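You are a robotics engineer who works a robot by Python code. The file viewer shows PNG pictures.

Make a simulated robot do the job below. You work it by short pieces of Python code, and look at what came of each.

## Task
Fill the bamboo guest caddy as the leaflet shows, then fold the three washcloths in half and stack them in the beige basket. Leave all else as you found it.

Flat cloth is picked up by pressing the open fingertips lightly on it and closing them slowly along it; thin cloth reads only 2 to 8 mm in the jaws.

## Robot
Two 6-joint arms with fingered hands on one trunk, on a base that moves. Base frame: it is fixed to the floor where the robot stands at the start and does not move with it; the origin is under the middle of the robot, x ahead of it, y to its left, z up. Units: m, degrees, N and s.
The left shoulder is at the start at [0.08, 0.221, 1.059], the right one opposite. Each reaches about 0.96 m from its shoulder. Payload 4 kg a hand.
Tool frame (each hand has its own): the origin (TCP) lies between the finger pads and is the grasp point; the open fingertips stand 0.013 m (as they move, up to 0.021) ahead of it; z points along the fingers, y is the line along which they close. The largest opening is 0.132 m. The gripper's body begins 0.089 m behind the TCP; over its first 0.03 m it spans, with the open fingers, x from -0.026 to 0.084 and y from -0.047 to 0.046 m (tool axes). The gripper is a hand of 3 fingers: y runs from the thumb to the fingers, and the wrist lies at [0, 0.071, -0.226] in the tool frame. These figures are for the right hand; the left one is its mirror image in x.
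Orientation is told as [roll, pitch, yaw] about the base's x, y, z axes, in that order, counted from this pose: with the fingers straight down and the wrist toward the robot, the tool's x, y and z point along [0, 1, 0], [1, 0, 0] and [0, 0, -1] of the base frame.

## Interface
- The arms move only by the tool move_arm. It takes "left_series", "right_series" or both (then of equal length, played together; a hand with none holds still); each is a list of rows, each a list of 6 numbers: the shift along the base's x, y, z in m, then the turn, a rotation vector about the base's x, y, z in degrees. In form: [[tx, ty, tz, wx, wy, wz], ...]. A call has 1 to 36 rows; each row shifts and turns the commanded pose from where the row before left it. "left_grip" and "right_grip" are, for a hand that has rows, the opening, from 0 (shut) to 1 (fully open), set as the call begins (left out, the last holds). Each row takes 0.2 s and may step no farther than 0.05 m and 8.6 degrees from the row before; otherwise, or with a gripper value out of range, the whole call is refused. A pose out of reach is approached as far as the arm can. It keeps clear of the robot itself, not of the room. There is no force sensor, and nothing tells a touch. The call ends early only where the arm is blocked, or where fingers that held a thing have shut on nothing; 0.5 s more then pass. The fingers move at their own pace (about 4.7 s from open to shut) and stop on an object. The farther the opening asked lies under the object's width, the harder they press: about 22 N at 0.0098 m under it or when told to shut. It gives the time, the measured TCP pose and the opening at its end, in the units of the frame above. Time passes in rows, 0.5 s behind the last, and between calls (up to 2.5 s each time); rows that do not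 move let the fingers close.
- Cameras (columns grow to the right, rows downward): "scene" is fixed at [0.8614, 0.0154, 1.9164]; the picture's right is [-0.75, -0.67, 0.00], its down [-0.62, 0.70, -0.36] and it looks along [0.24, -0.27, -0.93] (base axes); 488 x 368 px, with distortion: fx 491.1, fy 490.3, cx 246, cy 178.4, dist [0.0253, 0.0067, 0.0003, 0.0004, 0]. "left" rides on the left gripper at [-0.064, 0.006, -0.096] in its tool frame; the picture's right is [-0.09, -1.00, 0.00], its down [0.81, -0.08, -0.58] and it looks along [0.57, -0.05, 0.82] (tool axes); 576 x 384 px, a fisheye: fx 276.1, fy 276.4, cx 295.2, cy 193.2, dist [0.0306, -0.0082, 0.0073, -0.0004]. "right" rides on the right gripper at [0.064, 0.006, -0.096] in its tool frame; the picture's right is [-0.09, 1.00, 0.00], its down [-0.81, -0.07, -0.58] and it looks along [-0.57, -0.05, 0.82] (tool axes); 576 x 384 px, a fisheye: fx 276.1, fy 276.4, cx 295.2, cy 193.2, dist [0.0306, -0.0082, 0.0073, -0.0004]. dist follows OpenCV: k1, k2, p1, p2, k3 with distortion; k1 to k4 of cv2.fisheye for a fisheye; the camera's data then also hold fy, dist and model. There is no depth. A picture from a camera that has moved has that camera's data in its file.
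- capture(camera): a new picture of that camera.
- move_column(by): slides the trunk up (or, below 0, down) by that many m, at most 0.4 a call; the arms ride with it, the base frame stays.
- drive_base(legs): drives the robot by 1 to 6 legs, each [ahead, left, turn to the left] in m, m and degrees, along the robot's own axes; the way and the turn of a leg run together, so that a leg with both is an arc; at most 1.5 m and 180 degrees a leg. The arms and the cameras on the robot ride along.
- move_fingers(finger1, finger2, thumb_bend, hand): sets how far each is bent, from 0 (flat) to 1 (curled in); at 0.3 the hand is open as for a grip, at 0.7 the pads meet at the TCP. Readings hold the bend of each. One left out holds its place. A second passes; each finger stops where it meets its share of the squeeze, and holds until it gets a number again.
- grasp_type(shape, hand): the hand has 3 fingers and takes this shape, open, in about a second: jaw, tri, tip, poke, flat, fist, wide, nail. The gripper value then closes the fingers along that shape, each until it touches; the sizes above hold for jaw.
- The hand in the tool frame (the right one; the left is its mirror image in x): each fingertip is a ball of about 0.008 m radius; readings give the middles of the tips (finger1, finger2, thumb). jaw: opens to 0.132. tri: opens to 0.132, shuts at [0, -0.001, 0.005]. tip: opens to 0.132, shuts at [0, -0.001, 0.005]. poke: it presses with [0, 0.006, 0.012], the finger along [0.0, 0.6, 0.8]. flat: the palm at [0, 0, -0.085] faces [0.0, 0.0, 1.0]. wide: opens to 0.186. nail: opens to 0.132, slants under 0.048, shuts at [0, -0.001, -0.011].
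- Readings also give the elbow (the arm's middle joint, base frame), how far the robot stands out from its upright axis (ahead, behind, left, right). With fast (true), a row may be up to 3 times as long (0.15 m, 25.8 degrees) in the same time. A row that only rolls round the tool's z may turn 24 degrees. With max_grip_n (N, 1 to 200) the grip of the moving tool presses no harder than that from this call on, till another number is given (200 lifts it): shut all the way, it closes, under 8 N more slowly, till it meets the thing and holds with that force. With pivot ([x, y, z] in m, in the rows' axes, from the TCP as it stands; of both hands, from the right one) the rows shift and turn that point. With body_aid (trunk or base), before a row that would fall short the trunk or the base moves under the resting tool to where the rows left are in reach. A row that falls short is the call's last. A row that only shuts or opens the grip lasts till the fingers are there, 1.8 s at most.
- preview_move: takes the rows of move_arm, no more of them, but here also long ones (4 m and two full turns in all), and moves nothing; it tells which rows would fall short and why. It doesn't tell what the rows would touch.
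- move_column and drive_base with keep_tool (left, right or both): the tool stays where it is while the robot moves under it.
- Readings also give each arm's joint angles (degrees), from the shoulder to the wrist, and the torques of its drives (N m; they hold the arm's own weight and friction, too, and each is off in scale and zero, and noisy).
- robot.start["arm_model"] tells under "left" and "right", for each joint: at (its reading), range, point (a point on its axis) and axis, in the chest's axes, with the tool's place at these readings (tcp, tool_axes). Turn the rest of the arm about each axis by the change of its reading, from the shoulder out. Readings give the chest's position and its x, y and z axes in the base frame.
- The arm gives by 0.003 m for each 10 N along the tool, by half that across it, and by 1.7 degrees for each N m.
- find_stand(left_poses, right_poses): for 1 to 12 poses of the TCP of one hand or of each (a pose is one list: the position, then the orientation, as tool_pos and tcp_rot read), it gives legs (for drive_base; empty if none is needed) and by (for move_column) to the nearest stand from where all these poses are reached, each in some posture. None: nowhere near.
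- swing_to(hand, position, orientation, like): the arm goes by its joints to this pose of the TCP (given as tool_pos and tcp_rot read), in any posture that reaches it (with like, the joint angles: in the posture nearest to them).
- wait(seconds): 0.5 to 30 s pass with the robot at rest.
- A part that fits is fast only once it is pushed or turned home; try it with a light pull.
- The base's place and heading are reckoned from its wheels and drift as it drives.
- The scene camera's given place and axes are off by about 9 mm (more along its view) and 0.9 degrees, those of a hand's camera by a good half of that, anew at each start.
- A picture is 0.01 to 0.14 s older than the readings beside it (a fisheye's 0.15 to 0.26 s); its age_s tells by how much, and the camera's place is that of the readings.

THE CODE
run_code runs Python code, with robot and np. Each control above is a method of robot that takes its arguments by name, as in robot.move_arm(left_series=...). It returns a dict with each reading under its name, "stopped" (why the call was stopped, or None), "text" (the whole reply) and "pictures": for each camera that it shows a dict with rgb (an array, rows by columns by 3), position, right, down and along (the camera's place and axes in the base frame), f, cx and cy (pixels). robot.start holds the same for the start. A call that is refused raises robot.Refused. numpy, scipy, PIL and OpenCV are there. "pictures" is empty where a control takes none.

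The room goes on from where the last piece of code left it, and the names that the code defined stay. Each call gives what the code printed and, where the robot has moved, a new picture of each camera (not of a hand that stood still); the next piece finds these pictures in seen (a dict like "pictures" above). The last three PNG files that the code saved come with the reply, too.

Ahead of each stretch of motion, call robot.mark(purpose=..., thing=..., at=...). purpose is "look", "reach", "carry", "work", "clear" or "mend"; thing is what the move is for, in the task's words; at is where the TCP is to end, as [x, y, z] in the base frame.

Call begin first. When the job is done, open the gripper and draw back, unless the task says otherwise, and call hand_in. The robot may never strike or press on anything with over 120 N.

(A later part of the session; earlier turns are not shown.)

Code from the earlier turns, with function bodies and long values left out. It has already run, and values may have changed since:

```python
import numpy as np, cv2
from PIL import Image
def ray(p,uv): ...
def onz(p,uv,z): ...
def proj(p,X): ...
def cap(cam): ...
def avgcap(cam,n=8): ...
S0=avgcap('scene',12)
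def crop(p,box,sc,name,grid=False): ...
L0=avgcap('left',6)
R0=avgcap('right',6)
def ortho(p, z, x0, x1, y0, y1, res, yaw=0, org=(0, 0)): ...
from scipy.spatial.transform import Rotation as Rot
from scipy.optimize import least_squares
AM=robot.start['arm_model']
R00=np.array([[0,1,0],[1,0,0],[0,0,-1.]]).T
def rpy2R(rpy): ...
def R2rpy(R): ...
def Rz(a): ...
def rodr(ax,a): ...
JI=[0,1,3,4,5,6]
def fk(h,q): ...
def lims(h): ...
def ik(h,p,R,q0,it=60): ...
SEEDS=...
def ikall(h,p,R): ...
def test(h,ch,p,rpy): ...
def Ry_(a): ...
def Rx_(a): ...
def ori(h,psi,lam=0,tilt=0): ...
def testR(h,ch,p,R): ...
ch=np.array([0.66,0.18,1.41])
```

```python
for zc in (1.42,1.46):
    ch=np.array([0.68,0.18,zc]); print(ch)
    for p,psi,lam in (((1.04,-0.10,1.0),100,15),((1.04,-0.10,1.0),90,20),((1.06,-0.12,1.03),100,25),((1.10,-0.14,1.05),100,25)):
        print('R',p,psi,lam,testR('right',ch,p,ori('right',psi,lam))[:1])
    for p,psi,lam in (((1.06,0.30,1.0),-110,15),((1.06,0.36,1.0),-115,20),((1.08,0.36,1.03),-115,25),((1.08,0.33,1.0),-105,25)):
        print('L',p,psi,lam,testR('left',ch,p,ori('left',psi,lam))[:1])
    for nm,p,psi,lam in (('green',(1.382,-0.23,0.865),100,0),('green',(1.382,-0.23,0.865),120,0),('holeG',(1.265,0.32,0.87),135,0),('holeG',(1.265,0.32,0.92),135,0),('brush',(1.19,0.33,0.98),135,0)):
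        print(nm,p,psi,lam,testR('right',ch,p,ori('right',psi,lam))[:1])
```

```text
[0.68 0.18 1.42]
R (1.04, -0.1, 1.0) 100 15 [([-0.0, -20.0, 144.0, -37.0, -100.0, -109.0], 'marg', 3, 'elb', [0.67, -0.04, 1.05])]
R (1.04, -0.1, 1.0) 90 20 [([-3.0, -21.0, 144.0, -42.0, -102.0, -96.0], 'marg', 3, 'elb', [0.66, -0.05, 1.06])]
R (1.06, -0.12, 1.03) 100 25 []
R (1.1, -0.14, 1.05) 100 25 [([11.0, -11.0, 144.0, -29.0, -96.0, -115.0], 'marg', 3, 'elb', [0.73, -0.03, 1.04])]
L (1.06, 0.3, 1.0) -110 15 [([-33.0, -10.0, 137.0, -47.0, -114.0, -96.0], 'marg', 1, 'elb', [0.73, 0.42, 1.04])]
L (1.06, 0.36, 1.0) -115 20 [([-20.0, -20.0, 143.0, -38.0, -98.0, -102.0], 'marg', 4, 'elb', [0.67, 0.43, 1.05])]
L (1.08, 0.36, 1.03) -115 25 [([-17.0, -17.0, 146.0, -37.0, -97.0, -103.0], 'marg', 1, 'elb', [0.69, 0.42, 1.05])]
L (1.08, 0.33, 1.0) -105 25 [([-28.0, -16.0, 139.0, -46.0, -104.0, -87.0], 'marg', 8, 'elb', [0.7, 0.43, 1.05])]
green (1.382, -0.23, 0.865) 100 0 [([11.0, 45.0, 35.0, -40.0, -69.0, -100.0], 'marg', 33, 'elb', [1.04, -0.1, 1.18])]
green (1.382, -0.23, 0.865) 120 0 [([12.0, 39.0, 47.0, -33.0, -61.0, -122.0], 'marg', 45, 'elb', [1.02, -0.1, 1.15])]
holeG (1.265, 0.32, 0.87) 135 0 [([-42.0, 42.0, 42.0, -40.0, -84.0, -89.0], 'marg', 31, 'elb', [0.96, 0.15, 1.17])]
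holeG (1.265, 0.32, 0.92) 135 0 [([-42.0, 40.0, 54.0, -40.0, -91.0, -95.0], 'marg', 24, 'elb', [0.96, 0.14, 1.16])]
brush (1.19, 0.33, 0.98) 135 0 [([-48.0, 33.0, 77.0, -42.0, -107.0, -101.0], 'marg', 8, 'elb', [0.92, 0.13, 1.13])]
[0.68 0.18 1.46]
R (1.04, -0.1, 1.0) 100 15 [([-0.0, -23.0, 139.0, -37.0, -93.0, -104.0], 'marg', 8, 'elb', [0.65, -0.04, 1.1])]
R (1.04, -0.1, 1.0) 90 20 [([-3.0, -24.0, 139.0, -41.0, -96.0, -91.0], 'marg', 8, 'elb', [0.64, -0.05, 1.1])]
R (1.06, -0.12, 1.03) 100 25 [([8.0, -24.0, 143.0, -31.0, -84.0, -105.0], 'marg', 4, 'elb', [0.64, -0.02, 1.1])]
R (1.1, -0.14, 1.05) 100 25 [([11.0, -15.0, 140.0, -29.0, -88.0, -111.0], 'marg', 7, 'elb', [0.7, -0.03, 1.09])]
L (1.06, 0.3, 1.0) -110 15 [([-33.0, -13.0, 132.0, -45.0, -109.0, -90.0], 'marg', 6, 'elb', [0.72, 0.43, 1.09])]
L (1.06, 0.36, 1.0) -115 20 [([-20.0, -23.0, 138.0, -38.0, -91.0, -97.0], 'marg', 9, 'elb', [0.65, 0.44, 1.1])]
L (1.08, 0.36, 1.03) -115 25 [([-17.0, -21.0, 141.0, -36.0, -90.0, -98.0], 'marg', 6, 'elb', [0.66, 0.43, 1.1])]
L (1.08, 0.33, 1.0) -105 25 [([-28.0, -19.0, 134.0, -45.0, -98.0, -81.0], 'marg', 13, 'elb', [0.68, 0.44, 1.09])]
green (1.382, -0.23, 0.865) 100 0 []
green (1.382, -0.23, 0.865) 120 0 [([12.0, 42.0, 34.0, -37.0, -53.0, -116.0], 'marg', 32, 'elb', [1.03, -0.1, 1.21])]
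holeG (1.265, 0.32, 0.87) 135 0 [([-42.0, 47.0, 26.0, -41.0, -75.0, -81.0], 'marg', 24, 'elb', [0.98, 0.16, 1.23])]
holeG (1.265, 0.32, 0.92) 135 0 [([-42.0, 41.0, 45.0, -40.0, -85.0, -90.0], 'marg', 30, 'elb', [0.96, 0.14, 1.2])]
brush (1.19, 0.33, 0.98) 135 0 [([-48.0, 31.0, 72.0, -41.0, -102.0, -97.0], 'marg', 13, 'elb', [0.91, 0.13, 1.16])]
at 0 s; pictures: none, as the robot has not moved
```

```python
def q6(j): return np.array([j[i] for i in JI],float)
def q7(q): return [float(q[0]),float(q[1]),0.0]+[float(x) for x in q[2:]]
ch0=np.array([0.0035,0,1.43])
def simswing(h,qa,qb,ch):
    pa=fk(h,qa)[0]; pb=fk(h,qb)[0]
    for s_ in np.linspace(0,1,11):
        t,R,pts,_=fk(h,qa+(qb-qa)*s_)
        d=(pb-pa)/np.linalg.norm(pb-pa); off=np.linalg.norm(np.cross(t-pa,d))
        tips=np.array([t+R@np.array(a) for a in([0,0.084,0],[0,-0.084,0])])+ch
        print(round(s_,1),(t+ch).round(3),'off',round(off,2),'tipsy',tips[:,1].round(2),'wrist',(pts[4]+ch).round(2),'elb',(pts[2]+ch).round(2))
qr0=q6(robot.start['right_joint angles']); ql0=q6(robot.start['left_joint angles'])
qr1=ikall('right',np.array([0.42,-0.22,-0.41]),ori('right',105,20)); print(qr1)
ql1=ikall('left',np.array([0.42,0.15,-0.42]),ori('left',-115,20)); print(ql1)
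simswing('right',qr0,qr1[0],ch0); simswing('left',ql0,ql1[0],ch0)
```

```text
[array([ -11.1052,  -12.0573,  139.0612,  -39.4038, -101.0999, -103.652 ]), array([-11.1297, -12.0798, 139.0395, 140.5896, 101.072 ,  76.3972])]
[array([ -22.8427,  -11.5379,  136.6642,  -39.9803, -100.5516, -101.3095]), array([-22.8344, -11.5478, 136.6746, 140.0311, 100.5361,  78.6907])]
0.0 [ 0.239 -0.239  1.487] off 0.0 tipsy [-0.24 -0.24] wrist [ 0.31 -0.24  1.71] elb [ 0.45 -0.25  1.4 ]
0.1 [ 0.177 -0.201  1.511] off 0.06 tipsy [-0.19 -0.21] wrist [ 0.35 -0.23  1.67] elb [ 0.45 -0.24  1.34]
0.2 [ 0.156 -0.165  1.576] off 0.09 tipsy [-0.14 -0.19] wrist [ 0.38 -0.23  1.62] elb [ 0.43 -0.23  1.28]
0.3 [ 0.194 -0.136  1.65 ] off 0.11 tipsy [-0.1  -0.17] wrist [ 0.4  -0.22  1.57] elb [ 0.4  -0.22  1.23]
0.4 [ 0.287 -0.117  1.698] off 0.18 tipsy [-0.07 -0.16] wrist [ 0.42 -0.21  1.52] elb [ 0.36 -0.21  1.18]
0.5 [ 0.414 -0.11   1.687] off 0.27 tipsy [-0.05 -0.17] wrist [ 0.42 -0.2   1.47] elb [ 0.32 -0.21  1.14]
0.6 [ 0.536 -0.116  1.607] off 0.34 tipsy [-0.05 -0.18] wrist [ 0.42 -0.19  1.42] elb [ 0.27 -0.2   1.11]
0.7 [ 0.615 -0.134  1.466] off 0.36 tipsy [-0.06 -0.21] wrist [ 0.41 -0.18  1.36] elb [ 0.22 -0.21  1.08]
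0.8 [ 0.623 -0.161  1.295] off 0.29 tipsy [-0.08 -0.24] wrist [ 0.39 -0.18  1.32] elb [ 0.16 -0.21  1.06]
0.9 [ 0.554 -0.192  1.134] off 0.17 tipsy [-0.11 -0.27] wrist [ 0.36 -0.17  1.27] elb [ 0.1  -0.22  1.05]
1.0 [ 0.423 -0.22   1.02 ] off 0.0 tipsy [-0.14 -0.3 ] wrist [ 0.33 -0.17  1.23] elb [ 0.04 -0.23  1.06]
0.0 [0.727 0.221 0.889] off 0.0 tipsy [0.22 0.22] wrist [0.68 0.22 1.12] elb [0.34 0.22 1.16]
0.1 [0.717 0.196 0.892] off 0.02 tipsy [0.18 0.21] wrist [0.66 0.2  1.12] elb [0.31 0.21 1.13]
0.2 [0.7   0.172 0.897] off 0.04 tipsy [0.14 0.21] wrist [0.63 0.18 1.12] elb [0.29 0.2  1.12]
0.3 [0.677 0.152 0.904] off 0.06 tipsy [0.1 0.2] wrist [0.6  0.16 1.13] elb [0.26 0.2  1.1 ]
0.4 [0.649 0.136 0.913] off 0.07 tipsy [0.08 0.2 ] wrist [0.57 0.14 1.13] elb [0.23 0.2  1.09]
0.5 [0.616 0.124 0.923] off 0.07 tipsy [0.06 0.19] wrist [0.53 0.13 1.14] elb [0.2  0.2  1.07]
0.6 [0.58  0.118 0.935] off 0.07 tipsy [0.04 0.19] wrist [0.49 0.12 1.15] elb [0.17 0.2  1.06]
0.7 [0.542 0.117 0.95 ] off 0.06 tipsy [0.04 0.2 ] wrist [0.45 0.11 1.17] elb [0.14 0.2  1.06]
0.8 [0.503 0.123 0.967] off 0.05 tipsy [0.04 0.2 ] wrist [0.41 0.11 1.18] elb [0.11 0.21 1.05]
0.9 [0.463 0.134 0.987] off 0.03 tipsy [0.05 0.21] wrist [0.37 0.11 1.2 ] elb [0.08 0.22 1.05]
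1.0 [0.423 0.15  1.01 ] off 0.0 tipsy [0.07 0.23] wrist [0.32 0.12 1.22] elb [0.05 0.24 1.06]
at 0 s; pictures: none, as the robot has not moved
```

```python
ST={}
def upd(r):
    for k,v in r.items():
        if k not in('pictures','text'): ST[k]=v
    return r
def show(r,hs=('left','right')):
    print('t',r.get('time_s'),'stopped',r.get('stopped'))
    for h in hs:
        if h+'_tool_pos' in r: print(h,r[h+'_tool_pos'],r[h+'_tcp_rot'],'open',r[h+'_opening'],'q',r[h+'_joint angles'])
    print('base',r.get('robot x, y, heading'),'chest',r.get('chest position'),'out',r.get('stands out'))
upd(robot.start)
robot.mark(purpose='reach',thing='bottles for the guest caddy',at=[0.423,-0.22,1.02])
r=upd(robot.move_column(by=0.37)); show(r)
try:
    r=upd(robot.swing_to(hand='left',position=[0.423,0.15,1.01],orientation=R2rpy(ori('left',-115,20)).tolist(),like=q7(ql1[0]))); show(r)
except robot.Refused as e: print('refused',e)
try:
    r=upd(robot.swing_to(hand='right',position=[0.423,-0.22,1.02],orientation=R2rpy(ori('right',105,20)).tolist(),like=q7(qr1[0]))); show(r)
except robot.Refused as e: print('refused',e)
print(r['text'])
```

```text
t 5.0 stopped None
left [0.7277, 0.2204, 0.8832] [0.0, -28.5, 0.0] open 0.1319 q [0.0, 37.1, 0.0, 53.2, 0.0, -101.7, 0.1]
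right [0.2441, -0.2391, 1.4831] [0.0, 0.5, -0.1] open 0.1319 q [4.4, 79.2, 0.0, 131.8, 3.0, 108.7, -2.3]
base [-0.0004, -0.0005, 0.0] chest [0.0047, -0.0002, 1.4297] out [0.81, 0.29, 0.29, 0.3]
t 8.6 stopped None
left [0.4237, 0.1497, 1.0099] [19.8, -0.1, -114.9] open 0.1319 q [-22.9, -11.4, 0.0, 137.0, -40.1, -100.9, -101.5]
right [0.2438, -0.2392, 1.4838] [0.0, 0.5, -0.1] open 0.1319 q [4.4, 79.1, 0.0, 131.6, 3.0, 109.0, -2.3]
base [-0.0004, -0.0005, 0.0] chest [0.0029, -0.0003, 1.4297] out [0.53, 0.29, 0.31, 0.3]
t 15.7 stopped None
left [0.4236, 0.1497, 1.0102] [19.8, -0.1, -114.9] open 0.1319 q [-22.9, -11.3, 0.0, 136.9, -40.1, -100.9, -101.6]
right [0.4239, -0.2199, 1.0199] [-19.9, -0.1, 105.0] open 0.1319 q [-11.1, -11.8, 0.0, 139.2, -39.4, -101.3, -103.8]
base [-0.0004, -0.0005, 0.0] chest [0.0016, -0.0001, 1.4297] out [0.47, 0.29, 0.32, 0.3]
time_s: 15.7
left_tool_pos: [0.4236, 0.1497, 1.0102]
left_tcp_rot: [19.8, -0.1, -114.9]
left_opening: 0.1319
left_shape: jaw
left_bend: [0.3, 0.3, 0.3]
left_fingertips: [[-0.0124, 0.0734, 0.0055], [0.0118, 0.0736, 0.0046], [-0.0005, -0.0752, 0.0034]]
left_joint angles: [-22.9, -11.3, 0.0, 136.9, -40.1, -100.9, -101.6]
left_joint torques: [-2.0, 3.76, -1.99, 8.84, -0.53, 0.62, -0.08]
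left_elbow: [0.047, 0.235, 1.055]
right_tool_pos: [0.4239, -0.2199, 1.0199]
right_tcp_rot: [-19.9, -0.1, 105.0]
right_opening: 0.1319
right_shape: jaw
right_bend: [0.3, 0.3, 0.3]
right_fingertips: [[0.0113, 0.0738, 0.005], [-0.0119, 0.0734, 0.0051], [0.0003, -0.0753, 0.0039]]
right_joint angles: [-11.1, -11.8, 0.0, 139.2, -39.4, -101.3, -103.8]
right_joint torques: [0.26, 1.24, 0.36, 8.73, -0.39, 0.27, 0.07]
right_elbow: [0.041, -0.228, 1.055]
trunk travel left (down, up): [-0.682, 0.158]
robot x, y, heading: [-0.0004, -0.0005, 0.0]
stands out: [0.47, 0.29, 0.32, 0.3]
chest position: [0.0016, -0.0001, 1.4297]
chest axes: [[1.0, 0.0, -0.0011], [0.0, 1.0, 0.0001], [0.0011, -0.0001, 1.0]]
at 16 s; pictures: scene, right, left
```

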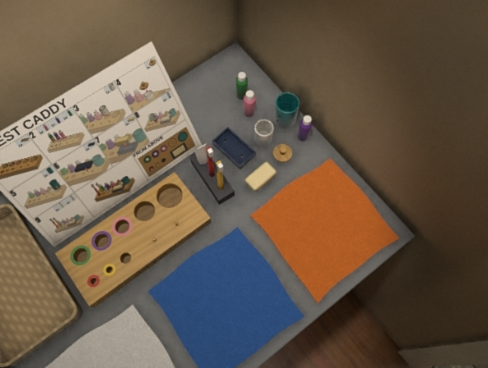

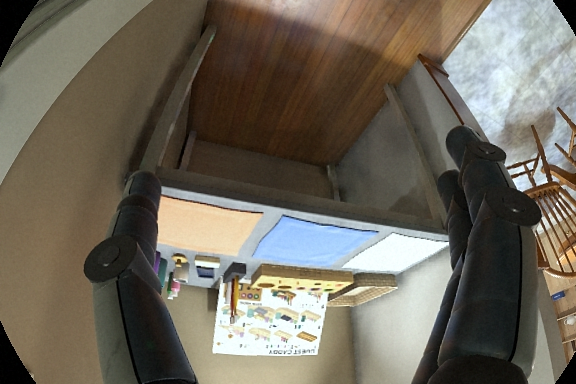

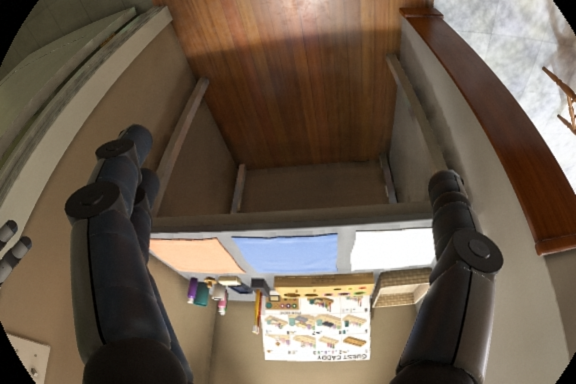

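```python
L1=avgcap('left',8); R1=avgcap('right',8)
from PIL import ImageDraw
def gcrop(p,box,sc,name,step=10,marks=None):
    im=p['rgb'] if isinstance(p,dict) else p
    x0,y0,x1,y1=box
    c=cv2.resize(im[y0:y1,x0:x1],None,fx=sc,fy=sc,interpolation=cv2.INTER_CUBIC)
    I=Image.fromarray(c); d=ImageDraw.Draw(I)
    for x in range((x0//step+1)*step,x1,step):
        X=(x-x0+0.5)*sc; d.line([(X,0),(X,8)],fill=(255,255,0)); d.text((X-8,9),str(x),fill=(255,255,0))
    for y in range((y0//step+1)*step,y1,step):
        Y=(y-y0+0.5)*sc; d.line([(0,Y),(8,Y)],fill=(255,255,0)); d.text((10,Y-5),str(y),fill=(255,255,0))
    if marks is not None:
        for m in np.array(marks).reshape(-1,2):
            X=(m[0]-x0+0.5)*sc;Y=(m[1]-y0+0.5)*sc
            d.ellipse([X-1.5,Y-1.5,X+1.5,Y+1.5],fill=(255,0,0))
    I.save(name)
def tri(obs):
    A=np.zeros((3,3));b=np.zeros(3)
    for p,uv in obs:
        d=ray(p,uv)[0]; M=np.eye(3)-np.outer(d,d); A+=M; b+=M@p['position']
    X=np.linalg.solve(A,b)
    return X,[ (proj(p,X)[0]-np.array(uv)).round(1).tolist() for p,uv in obs]
gcrop(L1,(140,200,450,370),4,'a.png',20); gcrop(R1,(145,170,455,365),4,'b.png',20)
```

```text
at 16 s; pictures: a.png, b.png
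```

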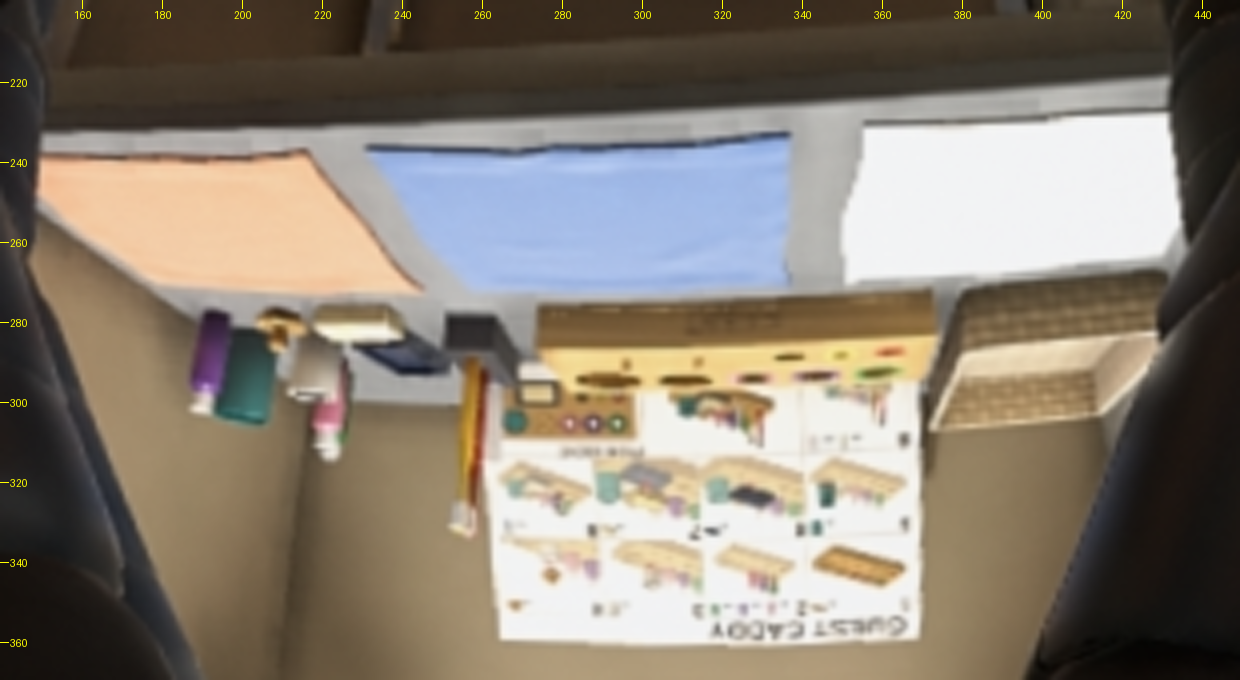

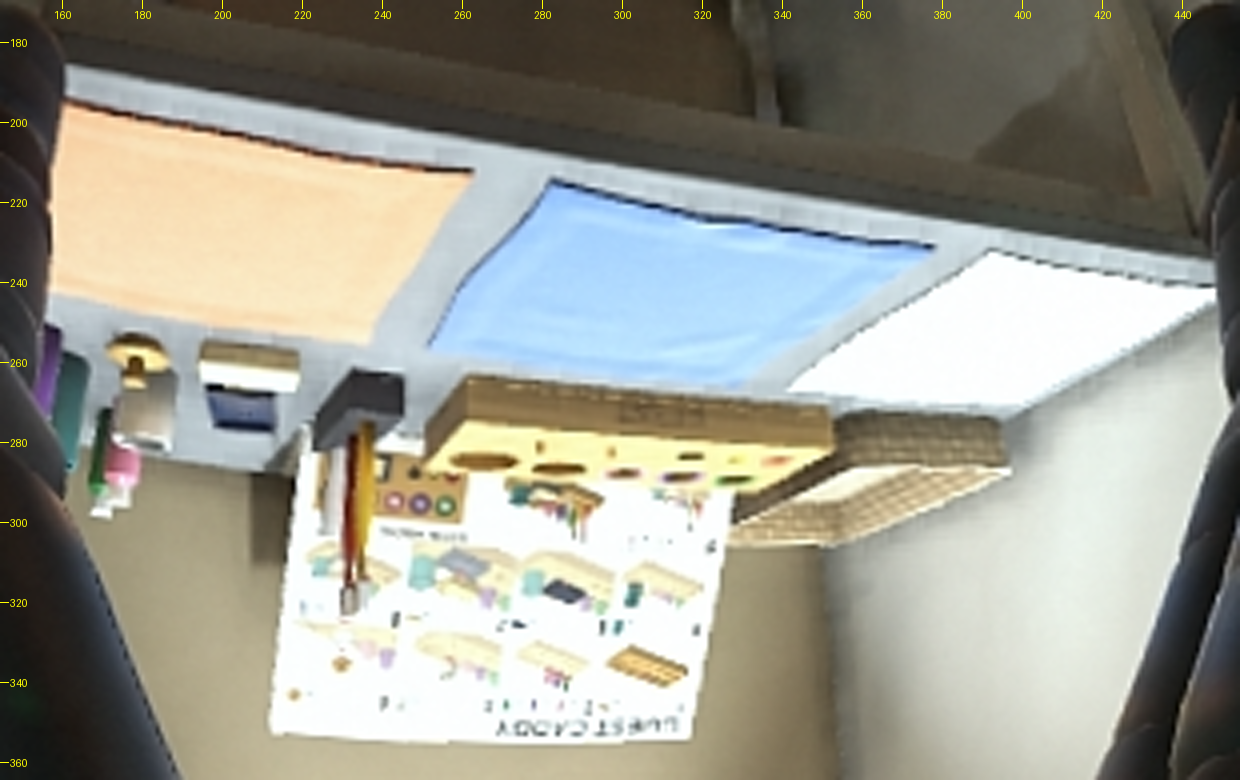

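```python
TY=-10.5
def toT(X): return np.array(X)@Rz(TY)
def frT(X): return np.array(X)@Rz(TY).T
def px(box,sc,X,Y): return (box[0]+X/sc-0.5, box[1]+Y/sc-0.5)
bl=(140,200);br=(145,170)
obs={
'or_nearleft':[(S0,(317.3,302.5)),(L1,px(bl,4,307,151)),(R1,px(br,4,474,172))],
'or_farleft':[(S0,(250.3,215.7)),(L1,px(bl,4,423,294)),(R1,px(br,4,371,344))],
'bl_nearright':[(S0,(303.7,316)),(L1,px(bl,4,366,147)),(R1,px(br,4,552,180))],
'bl_farright':[(S0,(237.3,227)),(R1,px(br,4,428,347))],
'bl_farleft':[(S0,(148.3,291)),(L1,px(bl,4,790,286)),(R1,px(br,4,742,386))],
'wh_farright':[(S0,(132.7,304)),(L1,px(bl,4,846,283)),(R1,px(br,4,786,388))],
'caddyFRtop':[(S0,(210.3,218.3)),(L1,px(bl,4,537,348)),(R1,px(br,4,465,419))],
'caddyFLtop':[(S0,(89.5,305)),(L1,px(bl,4,935,337)),(R1,px(br,4,834,449))],
'leafTR':[(S0,(151.2,40.8)),(L1,px(bl,4,501,638)),(R1,px(br,4,271,732))],
'leafTL':[(L1,px(bl,4,920,638)),(R1,px(br,4,690,738))],
'yellowtop':[(S0,(219.7,164.8)),(L1,px(bl,4,462,530)),(R1,px(br,4,349,612))],
'pinktop':[(S0,(249.4,93.3)),(L1,px(bl,4,329,458)),(R1,px(br,4,120,505))],
'purpletop':[(S0,(307,118.7)),(L1,px(bl,4,201,413))],
'wh_nearright':[(L1,px(bl,4,864,124)),(R1,px(br,4,990,250))],
'bl_nearleft':[(L1,px(bl,4,790,133)),(R1,px(br,4,935,246))],
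'basketFL':[(L1,px(bl,4,1160,332)),(R1,px(br,4,1010,470))],
'basketBL':[(L1,px(bl,4,1100,414)),(R1,px(br,4,830,545))],
}
for k,o in obs.items():
    X,e=tri(o); print(k,toT(X).round(3),e)
```

```text
or_nearleft [ 0.855 -0.05   0.791] [[4.2, -2.6], [2.8, -1.6], [2.1, 1.6]]
or_farleft [ 1.107 -0.059  0.793] [[4.6, -3.3], [2.1, -1.9], [2.2, 1.7]]
bl_nearright [ 0.852 -0.008  0.791] [[4.6, -3.0], [3.2, -1.8], [2.0, 1.8]]
bl_farright [ 1.11  -0.014  0.781] [[2.1, -3.1], [3.0, -0.5]]
bl_farleft [1.11  0.234 0.794] [[3.7, -3.4], [2.4, -1.4], [1.0, 1.3]]
wh_farright [1.109 0.276 0.793] [[3.8, -4.2], [2.2, -1.7], [1.6, 1.4]]
caddyFRtop [1.153 0.025 0.825] [[4.1, -3.9], [1.4, -1.7], [2.7, 1.3]]
caddyFLtop [1.157 0.347 0.827] [[4.2, -4.7], [2.3, -1.5], [1.5, 1.3]]
leafTR [ 1.48  -0.079  1.053] [[4.5, -3.7], [0.9, -1.5], [2.3, 1.1]]
leafTL [1.49  0.343 1.054] [[-0.1, -1.3], [0.1, 1.2]]
yellowtop [ 1.196 -0.044  0.97 ] [[4.7, -5.3], [0.2, -2.0], [4.8, 1.3]]
pinktop [ 1.33  -0.229  0.887] [[4.5, -3.4], [0.7, -3.0], [2.9, 2.9]]
purpletop [ 1.186 -0.286  0.892] [[4.0, -1.0], [2.6, -0.1]]
wh_nearright [0.847 0.276 0.795] [[-0.1, -0.9], [0.0, 0.8]]
bl_nearleft [0.851 0.234 0.795] [[-0.2, -1.0], [-0.0, 0.9]]
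basketFL [1.131 0.514 0.85 ] [[-0.1, -0.7], [0.0, 0.6]]
basketBL [1.52  0.558 0.828] [[-0.1, -0.9], [0.1, 0.8]]
at 16 s; pictures: none, as the robot has not moved
```

```python
robot.mark(purpose='reach',thing='bottles for the guest caddy',at=frT([1.104,-0.06,1.02]).round(3).tolist())
r=upd(robot.drive_base(legs=[[0.15,0.04,-10.5],[0.535,0.10,0]])); show(r)
print(toT(r['chest position']))
```

```text
t 20.6 stopped None
left [1.1281, 0.0931, 1.0097] [19.8, -0.1, -125.5] open 0.1319 q [-22.8, -11.4, 0.0, 137.0, -40.0, -100.9, -101.6]
right [1.0601, -0.2709, 1.0198] [-19.8, -0.1, 94.4] open 0.1319 q [-11.1, -11.9, 0.0, 139.4, -39.4, -101.4, -103.8]
base [0.6854, 0.0213, -10.7] chest [0.6864, 0.0227, 1.4297] out [0.47, 0.29, 0.32, 0.3]
[0.6708 0.1474 1.4297]
at 21 s; pictures: scene, right, left
```

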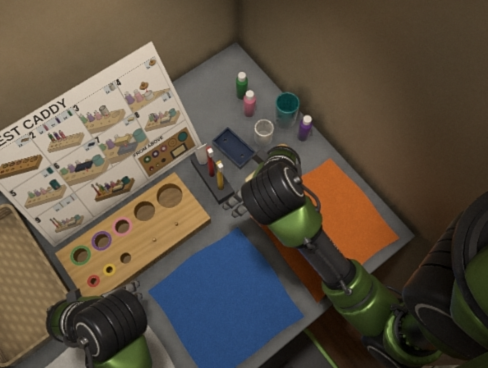

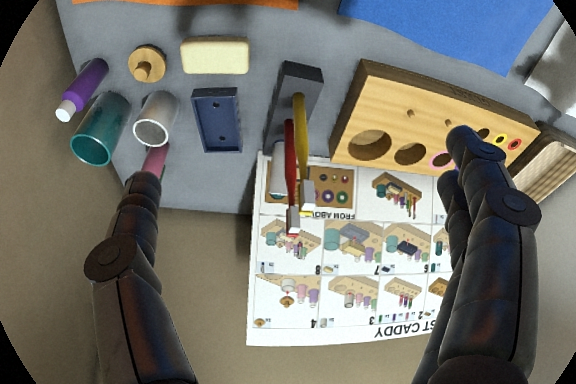

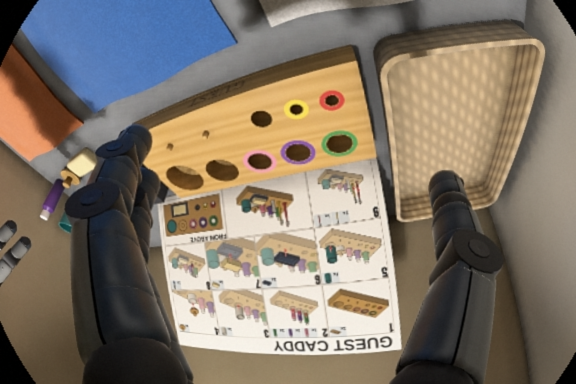

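```python
L2=avgcap('left',12); R2=avgcap('right',12); S2=avgcap('scene',12)
def planeview(p,O,ex,ey,w,h,res):
    xs=np.arange(0,w,res); ys=np.arange(0,h,res)
    X,Y=np.meshgrid(xs,ys)
    P=O+X[...,None]*ex+Y[...,None]*ey
    uv=proj(p,P.reshape(-1,3)).astype(np.float32).reshape(X.shape+(2,))
    return cv2.remap(p['rgb'],uv[...,0],uv[...,1],cv2.INTER_CUBIC)
O=frT([1.495,0.37,1.07]); ex=frT([0,-1,0]); ey=frT([-0.515,0,-0.857])
Image.fromarray(planeview(L2,O,ex,ey,0.48,0.35,0.00035)).save('a.png')
Image.fromarray(planeview(R2,O,ex,ey,0.48,0.35,0.00035)).save('b.png')
gcrop(R2,(45,20,345,245),4,'c.png',20)
```

```text
at 21 s; pictures: a.png, b.png, c.png
```

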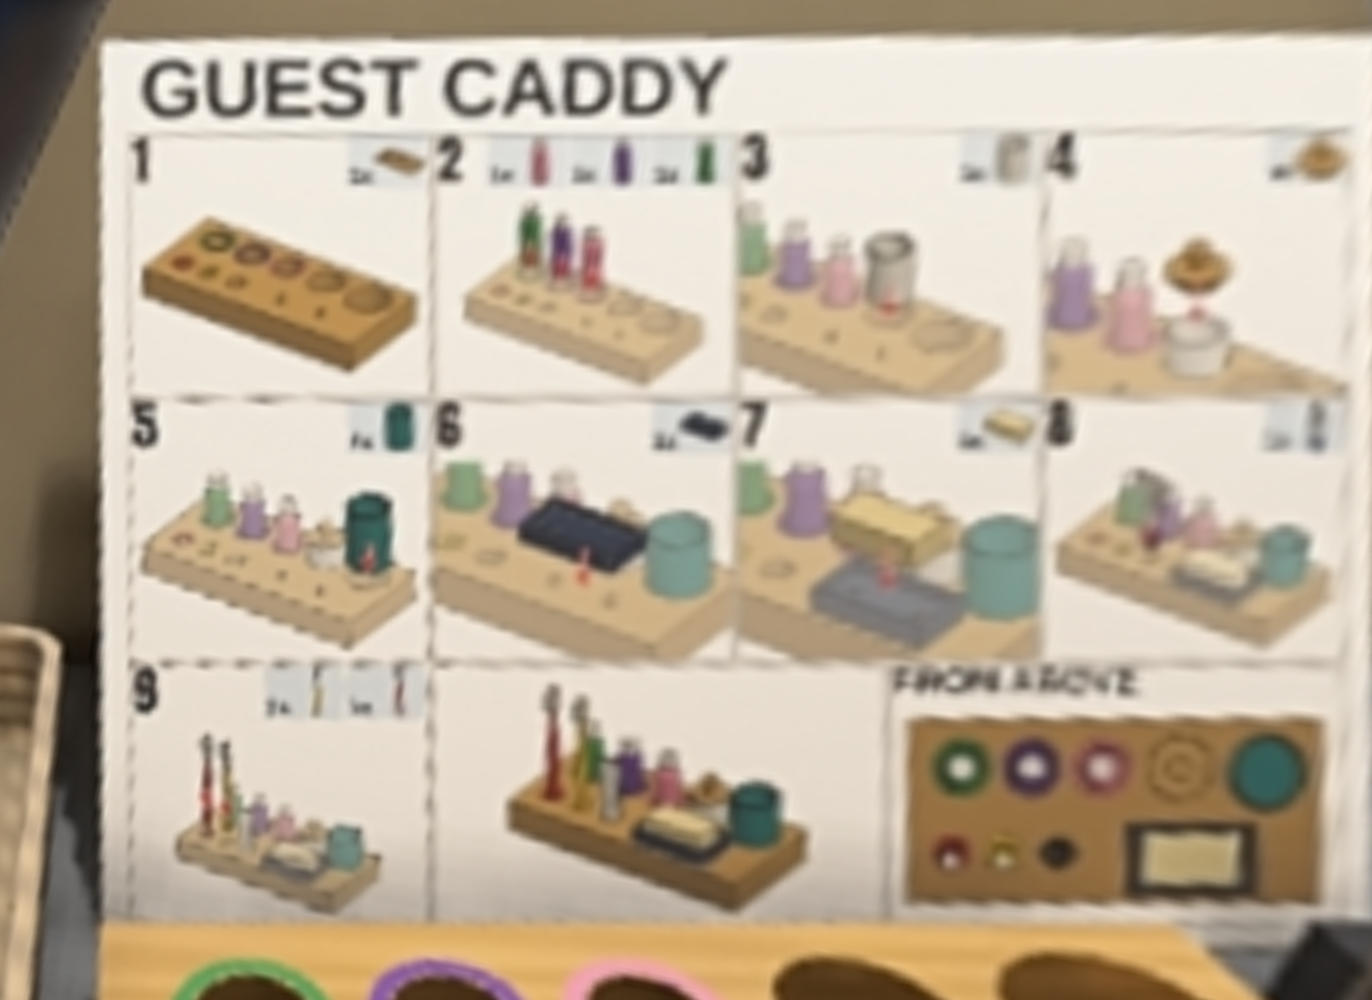

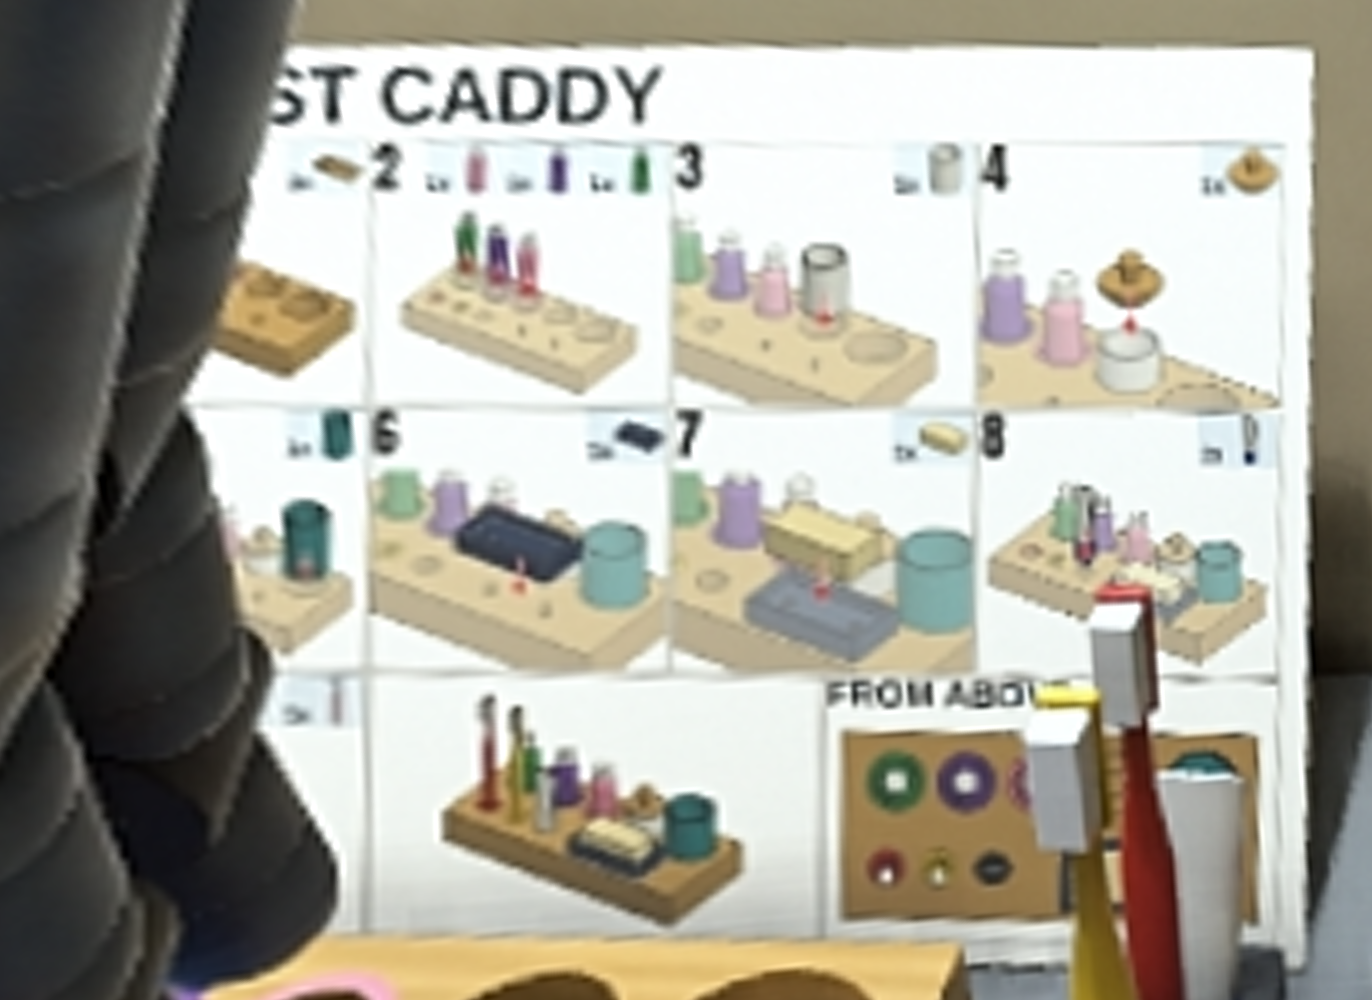

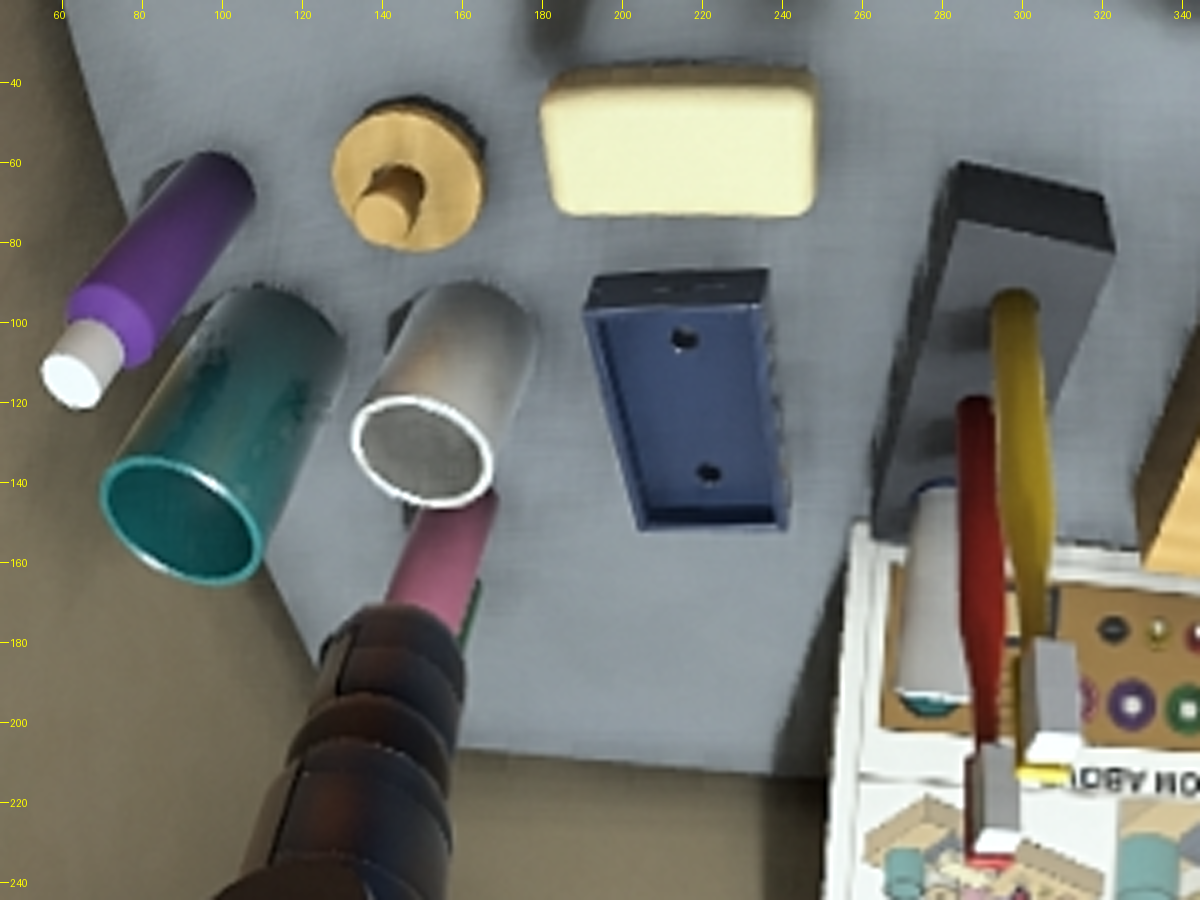

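```python
gcrop(R2,(320,45,560,190),5,'a.png',20); gcrop(L2,(135,35,395,205),5,'b.png',20); gcrop(S0,(45,160,225,315),7,'c.png',10)
```

```text
at 21 s; pictures: a.png, b.png, c.png
```

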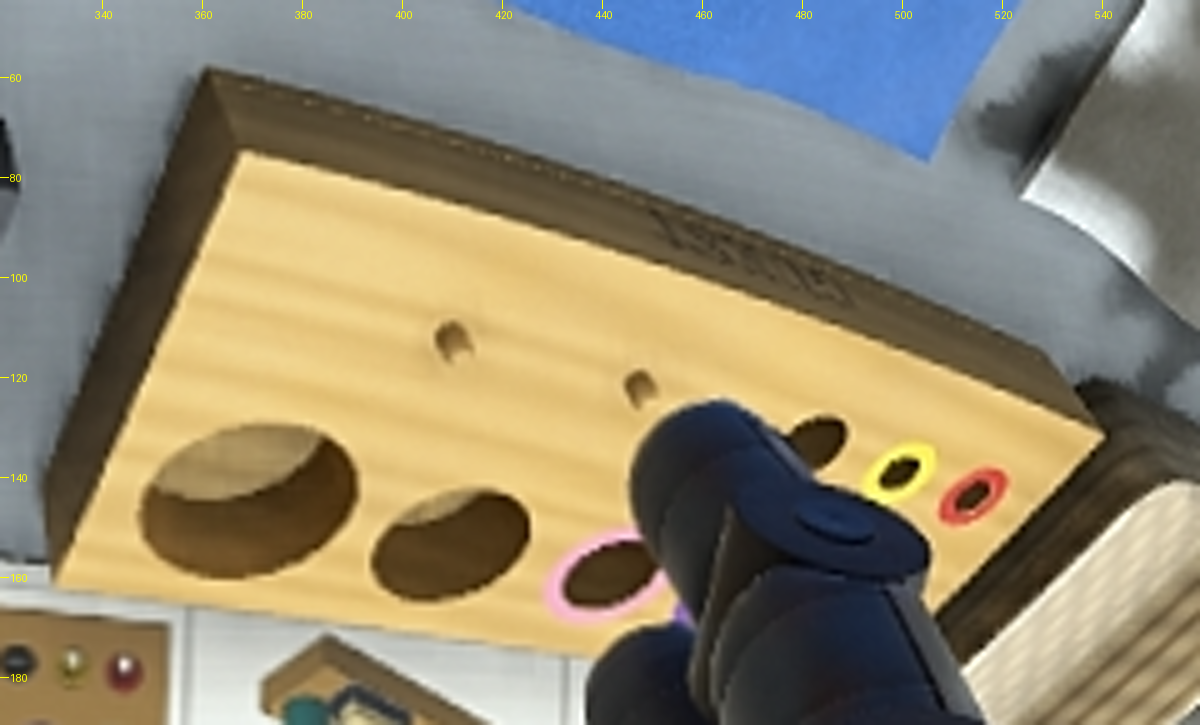

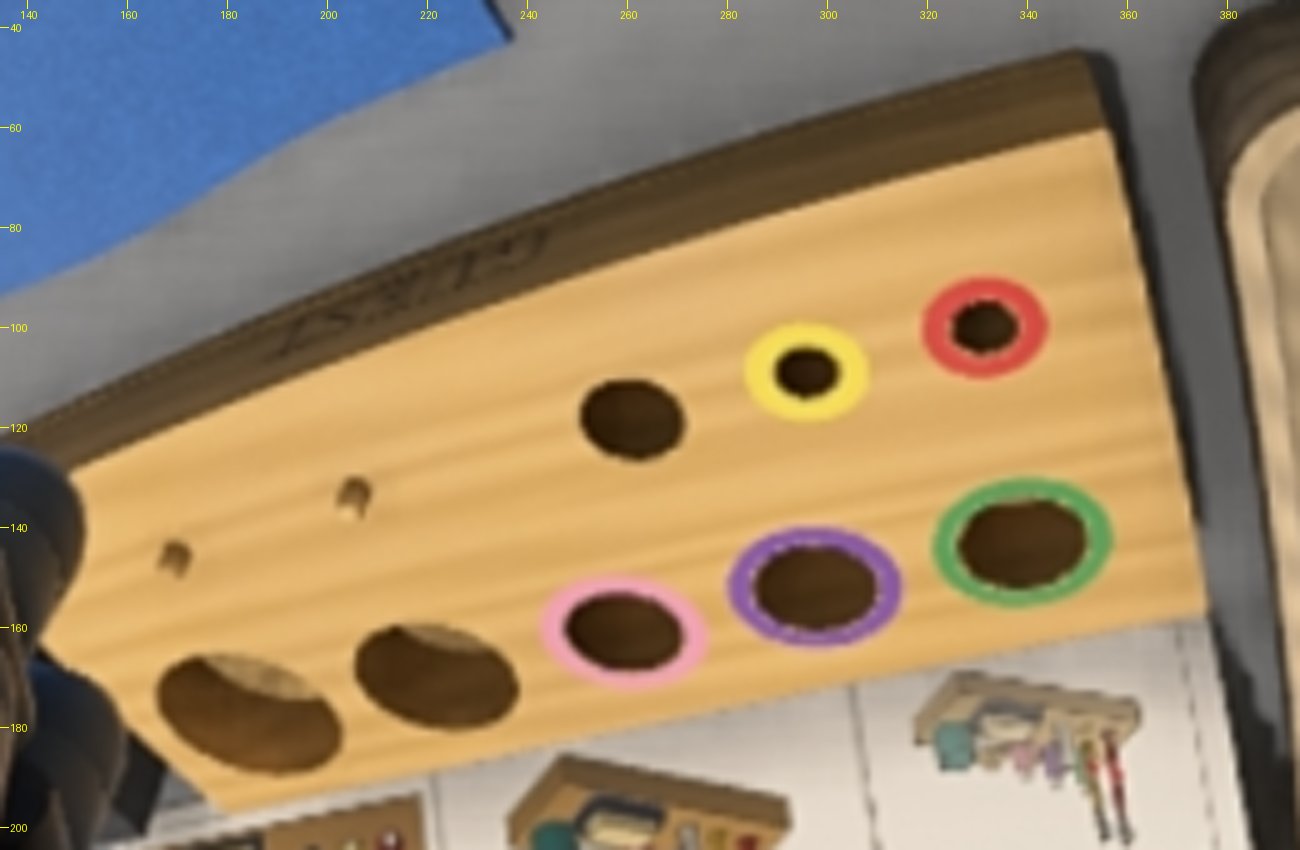

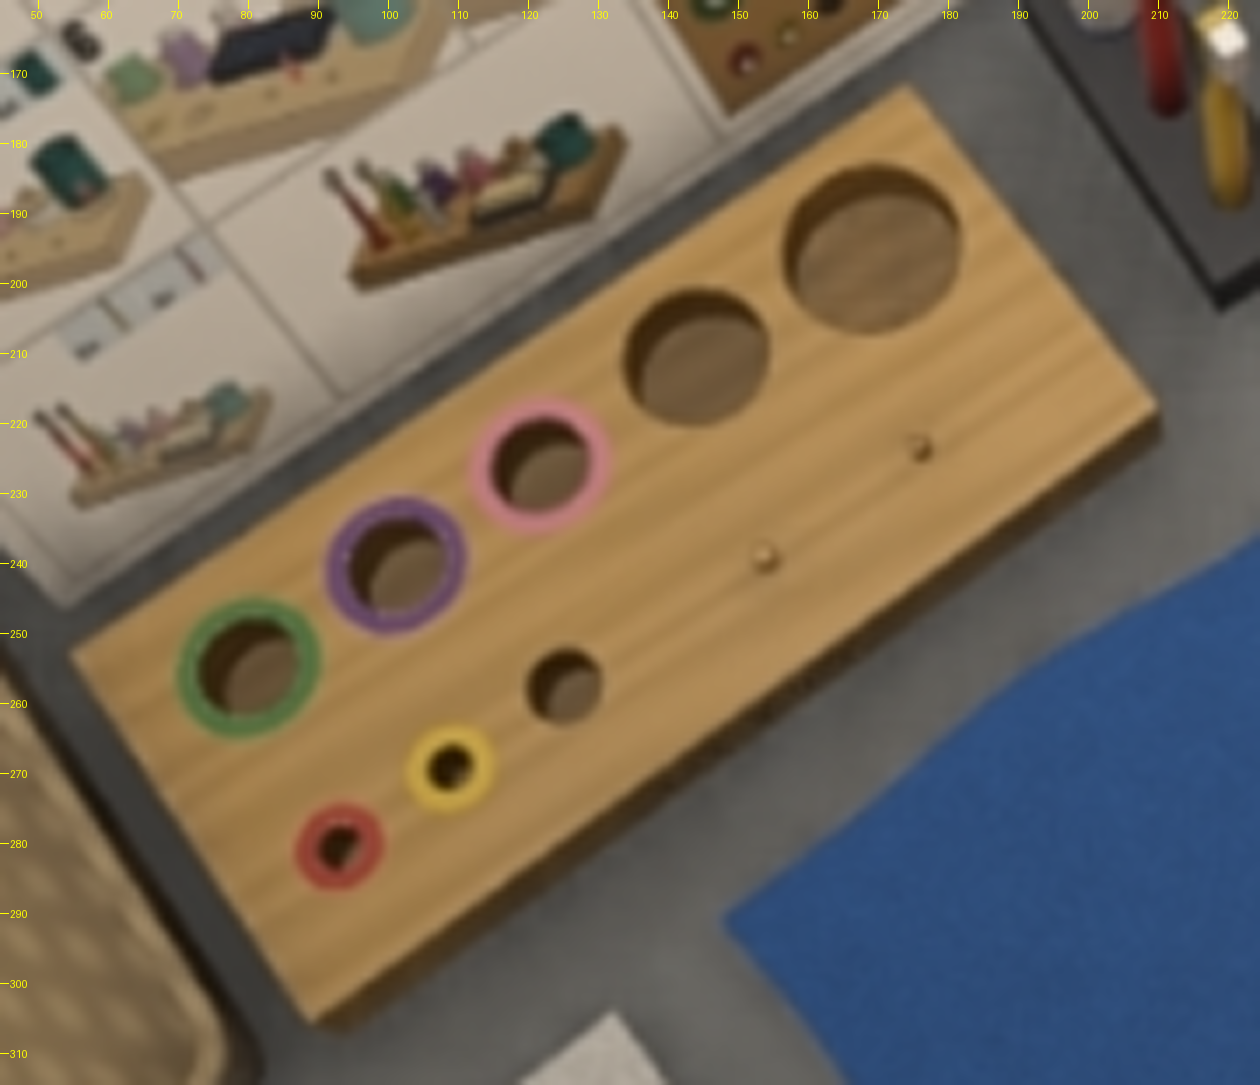

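```python
V={'S':dict(p=S0,cam='scene',grp=0),'L1':dict(p=L1,cam='left',grp=1),'R1':dict(p=R1,cam='right',grp=1),'L2':dict(p=L2,cam='left',grp=0),'R2':dict(p=R2,cam='right',grp=0)}
PO=[] # (name,view,uv,sigma)
def addp(view,box,sc,d,sg=0.5):
    for k,(X,Y) in d.items(): PO.append((k,view,px(box,sc,X,Y),sg))
addp('R2',(320,45),5,dict(cFR=(240,151),cFL=(1106,436),cBR=(52,586),cFRb=(207,67),hTum=(249,500),hJar=(451,544),hYel=(899,473),hRed=(972,496),bl_farleft=(930,163),wh_farright=(1020,197)))
addp('L2',(135,35),5,dict(cFL=(1110,128),cBL=(1209,613),cBR=(229,814),hTum=(249,714),hJar=(437,677),hPink=(624,632),hPur=(816,587),hGreen=(1023,543),hTube=(633,419),hYel=(807,372),hRed=(984,327),bl_farleft=(512,42)))
addp('S',(45,160),7,dict(cFR=(1160,405),cFL=(310,1023),cBL=(69,654),cBR=(906,83),hTum=(872,249),hJar=(697,357),hPink=(540,465),hPur=(397,565),hGreen=(249,667),hTube=(565,686),hYel=(450,768),hRed=(340,847),bl_farleft=(721,918),wh_farright=(614,1009)),0.35)
addp('R2',(45,20),4,dict(purpletop=(72,380),jartop=(422,451),tumtop=(182,520),knob=(383,214),dishNR=(584,310),dishNL=(772,303),dishFR=(640,530),dishFL=(790,529),holdNR=(957,219),holdNL=(1116,253)))
addp('S',(180,55),8,dict(purpletop=(1019,512),jartop=(673,581),tumtop=(862,380),knob=(826,754),dishNR=(607,780),dishNL=(483,900),dishFR=(383,574),dishFL=(258,688),holdNR=(436,1093),holdNL=(311,1161),pinktop=(559,311)),0.35)
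PO.append(('purpletop','L2',(43.8,215.5),0.8))
PO+= [('leafTR','R2',(246.5,344.5),0.7),('leafTL','L2',(401,349),0.7)]
for k,o in obs.items():
    for p,uv in o:
        vn='S' if p is S0 else 'L1' if p is L1 else 'R1'
        kk={'caddyFRtop':'cFR','caddyFLtop':'cFL'}.get(k,k)
        if k in('basketFL','basketBL','yellowtop'): continue
        if any(a[0]==kk and a[1]==vn for a in PO): continue
        PO.append((kk,vn,uv,0.7))
def corr(p,c,g=None):
    Rm=np.stack([p['right'],p['down'],p['along']],1)
    U,_,Vt=np.linalg.svd(Rm); Rm=U@Vt
    pos=p['position']+Rm@c[:3]; Rn=Rm@Rot.from_rotvec(np.radians(c[3:6])).as_matrix()
    if g is not None:
        Rg=Rz(g[2]); pos=Rg@pos+np.array([g[0],g[1],0]); Rn=Rg@Rn
    q=dict(p); q.update(position=pos,right=Rn[:,0],down=Rn[:,1],along=Rn[:,2]); return q
names=sorted({a[0] for a in PO if sum(b[0]==a[0] for b in PO)>1})
X0=np.array([tri([(V[a[1]]['p'],a[2]) for a in PO if a[0]==n])[0] for n in names])
CI={'left':0,'right':6,'scene':12}
top=[n for n in names if n[0]=='h' and n[:4]!='hold' or n in('cFR','cFL','cBR','cBL')]
flat=[n for n in names if n[:3] in('or_','bl_','wh_')]
def res(x):
    X=x[21:].reshape(-1,3); out=[]
    cams={k:corr(v['p'],x[CI[v['cam']]:CI[v['cam']]+6],x[18:21] if v['grp'] else None) for k,v in V.items()}
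    for n,vn,uv,sg in PO:
        if n in names: out.append((proj(cams[vn],X[names.index(n)])[0]-uv)/sg)
    pr=np.r_[[.003]*3,[.3]*3,[.003]*3,[.3]*3,[.015]*3,[1]*3,.015,.015,1]
    zt=np.array([X[names.index(n),2] for n in top]); zf=np.array([X[names.index(n),2] for n in flat])
    return np.r_[np.concatenate(out),x[:21]/pr,(zt-zt.mean())/0.0002,(zf-zf.mean())/0.001]
sol=least_squares(res,np.r_[np.zeros(21),X0.ravel()],loss='soft_l1',x_scale='jac')
x=sol.x; print(x[:21].round(4)); print('rms',np.sqrt(np.mean(sol.fun**2)))
cov=np.linalg.inv(sol.jac.T@sol.jac); print(np.sqrt(np.diag(cov))[:24].round(4))
PT={n:x[21:].reshape(-1,3)[i] for i,n in enumerate(names)}
for n in names: print(n,toT(PT[n]).round(4))
CAL={k:x[i:i+6].copy() for k,i in CI.items()}
```

```text
[-0.0007  0.0005 -0.002   0.0285 -0.2181  0.1411  0.0001 -0.0006  0.0021 -0.7026  0.0626 -0.5031 -0.0013 -0.0042  0.0016 -0.1885  1.516   0.1954 -0.0047
  0.0024 -0.1494]
rms 0.50035569638886
[0.0028 0.0024 0.0029 0.1084 0.2346 0.1969 0.0027 0.0023 0.0029 0.11   0.2117 0.1914 0.0082 0.0091 0.0077 0.4498 0.4069 0.2585 0.0063 0.0049 0.2012 0.0028
 0.0025 0.0036]
bl_farleft [1.0933 0.2224 0.8036]
bl_farright [ 1.0847 -0.0251  0.8026]
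bl_nearleft [0.8407 0.2307 0.8023]
bl_nearright [ 0.8356 -0.0156  0.802 ]
cBL [1.2802 0.333  0.8364]
cBR [1.2771 0.0142 0.8364]
cFL [1.1371 0.3348 0.8364]
cFR [1.1341 0.0159 0.8364]
dishFL [ 1.2932 -0.1086  0.8193]
dishFR [ 1.3011 -0.1635  0.8184]
dishNL [ 1.1933 -0.1176  0.8235]
dishNR [ 1.2027 -0.1741  0.8202]
hGreen [1.2417 0.2916 0.8363]
hJar [1.24   0.1241 0.8363]
hPink [1.2407 0.184  0.8364]
hPur [1.241  0.2379 0.8363]
hRed [1.1763 0.2992 0.8363]
hTube [1.1756 0.2176 0.8364]
hTum [1.2351 0.0575 0.8363]
hYel [1.1761 0.2595 0.8364]
holdNL [ 1.1573 -0.0258  0.8314]
holdNR [ 1.1536 -0.0692  0.831 ]
jartop [ 1.2298 -0.2193  0.8568]
knob [ 1.1662 -0.2298  0.8269]
leafTL [1.4521 0.3322 1.0609]
leafTR [ 1.454  -0.0857  1.0618]
or_farleft [ 1.0877 -0.0659  0.8032]
or_nearleft [ 0.839  -0.0569  0.8023]
pinktop [ 1.3055 -0.2341  0.8978]
purpletop [ 1.172  -0.3007  0.8927]
tumtop [ 1.2386 -0.2975  0.8814]
wh_farright [1.0904 0.2638 0.8033]
wh_nearright [0.8363 0.2715 0.8022]
at 21 s; pictures: none, as the robot has not moved
```

```python
def toolpose(h,r=None):
    r=r or ST
    return np.array(r[h+'_tool_pos'],float), rpy2R(r[h+'_tcp_rot'])
for h,p in (('right',R2),('left',L2)):
    t,R=toolpose(h)
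    print(h,R.T@(p['position']-t),R.T@p['right'],R.T@p['down'],R.T@p['along'])
def spherecirc(p,C,r,n=40):
    d=C-p['position']; D=np.linalg.norm(d); d/=D
    a=np.cross(d,[0,0,1.]); a/=np.linalg.norm(a); b=np.cross(d,a)
    th=np.linspace(0,2*np.pi,n,endpoint=False); rr=r*D/np.sqrt(D*D-r*r)
    return proj(p,C+rr*(np.cos(th)[:,None]*a+np.sin(th)[:,None]*b))
ims=[]
for h,p in (('right',R2),('left',L2)):
    t,R=toolpose(h); pc=corr(p,CAL[h])
    mk=np.vstack([spherecirc(pc,t+R@np.array(f),0.008) for f in ST[h+'_fingertips']])
    gcrop(p,(90,105,190,225),6,'t1.png',20,mk); gcrop(p,(410,105,510,225),6,'t2.png',20,mk)
    Image.fromarray(np.hstack([np.array(Image.open('t1.png')),np.array(Image.open('t2.png'))])).save(h+'_tips.png')
import os; os.remove('t1.png'); os.remove('t2.png')
```

```text
right [ 0.0642  0.0054 -0.097 ] [-0.0927  0.9957 -0.0002] [-0.8147 -0.076  -0.5748] [-0.5724 -0.0532  0.8183]
left [-0.0635  0.0062 -0.0958] [-0.093  -0.9956  0.0004] [ 0.8153 -0.0763 -0.5739] [ 0.5713 -0.053   0.819 ]
at 21 s; pictures: right_tips.png, left_tips.png
```

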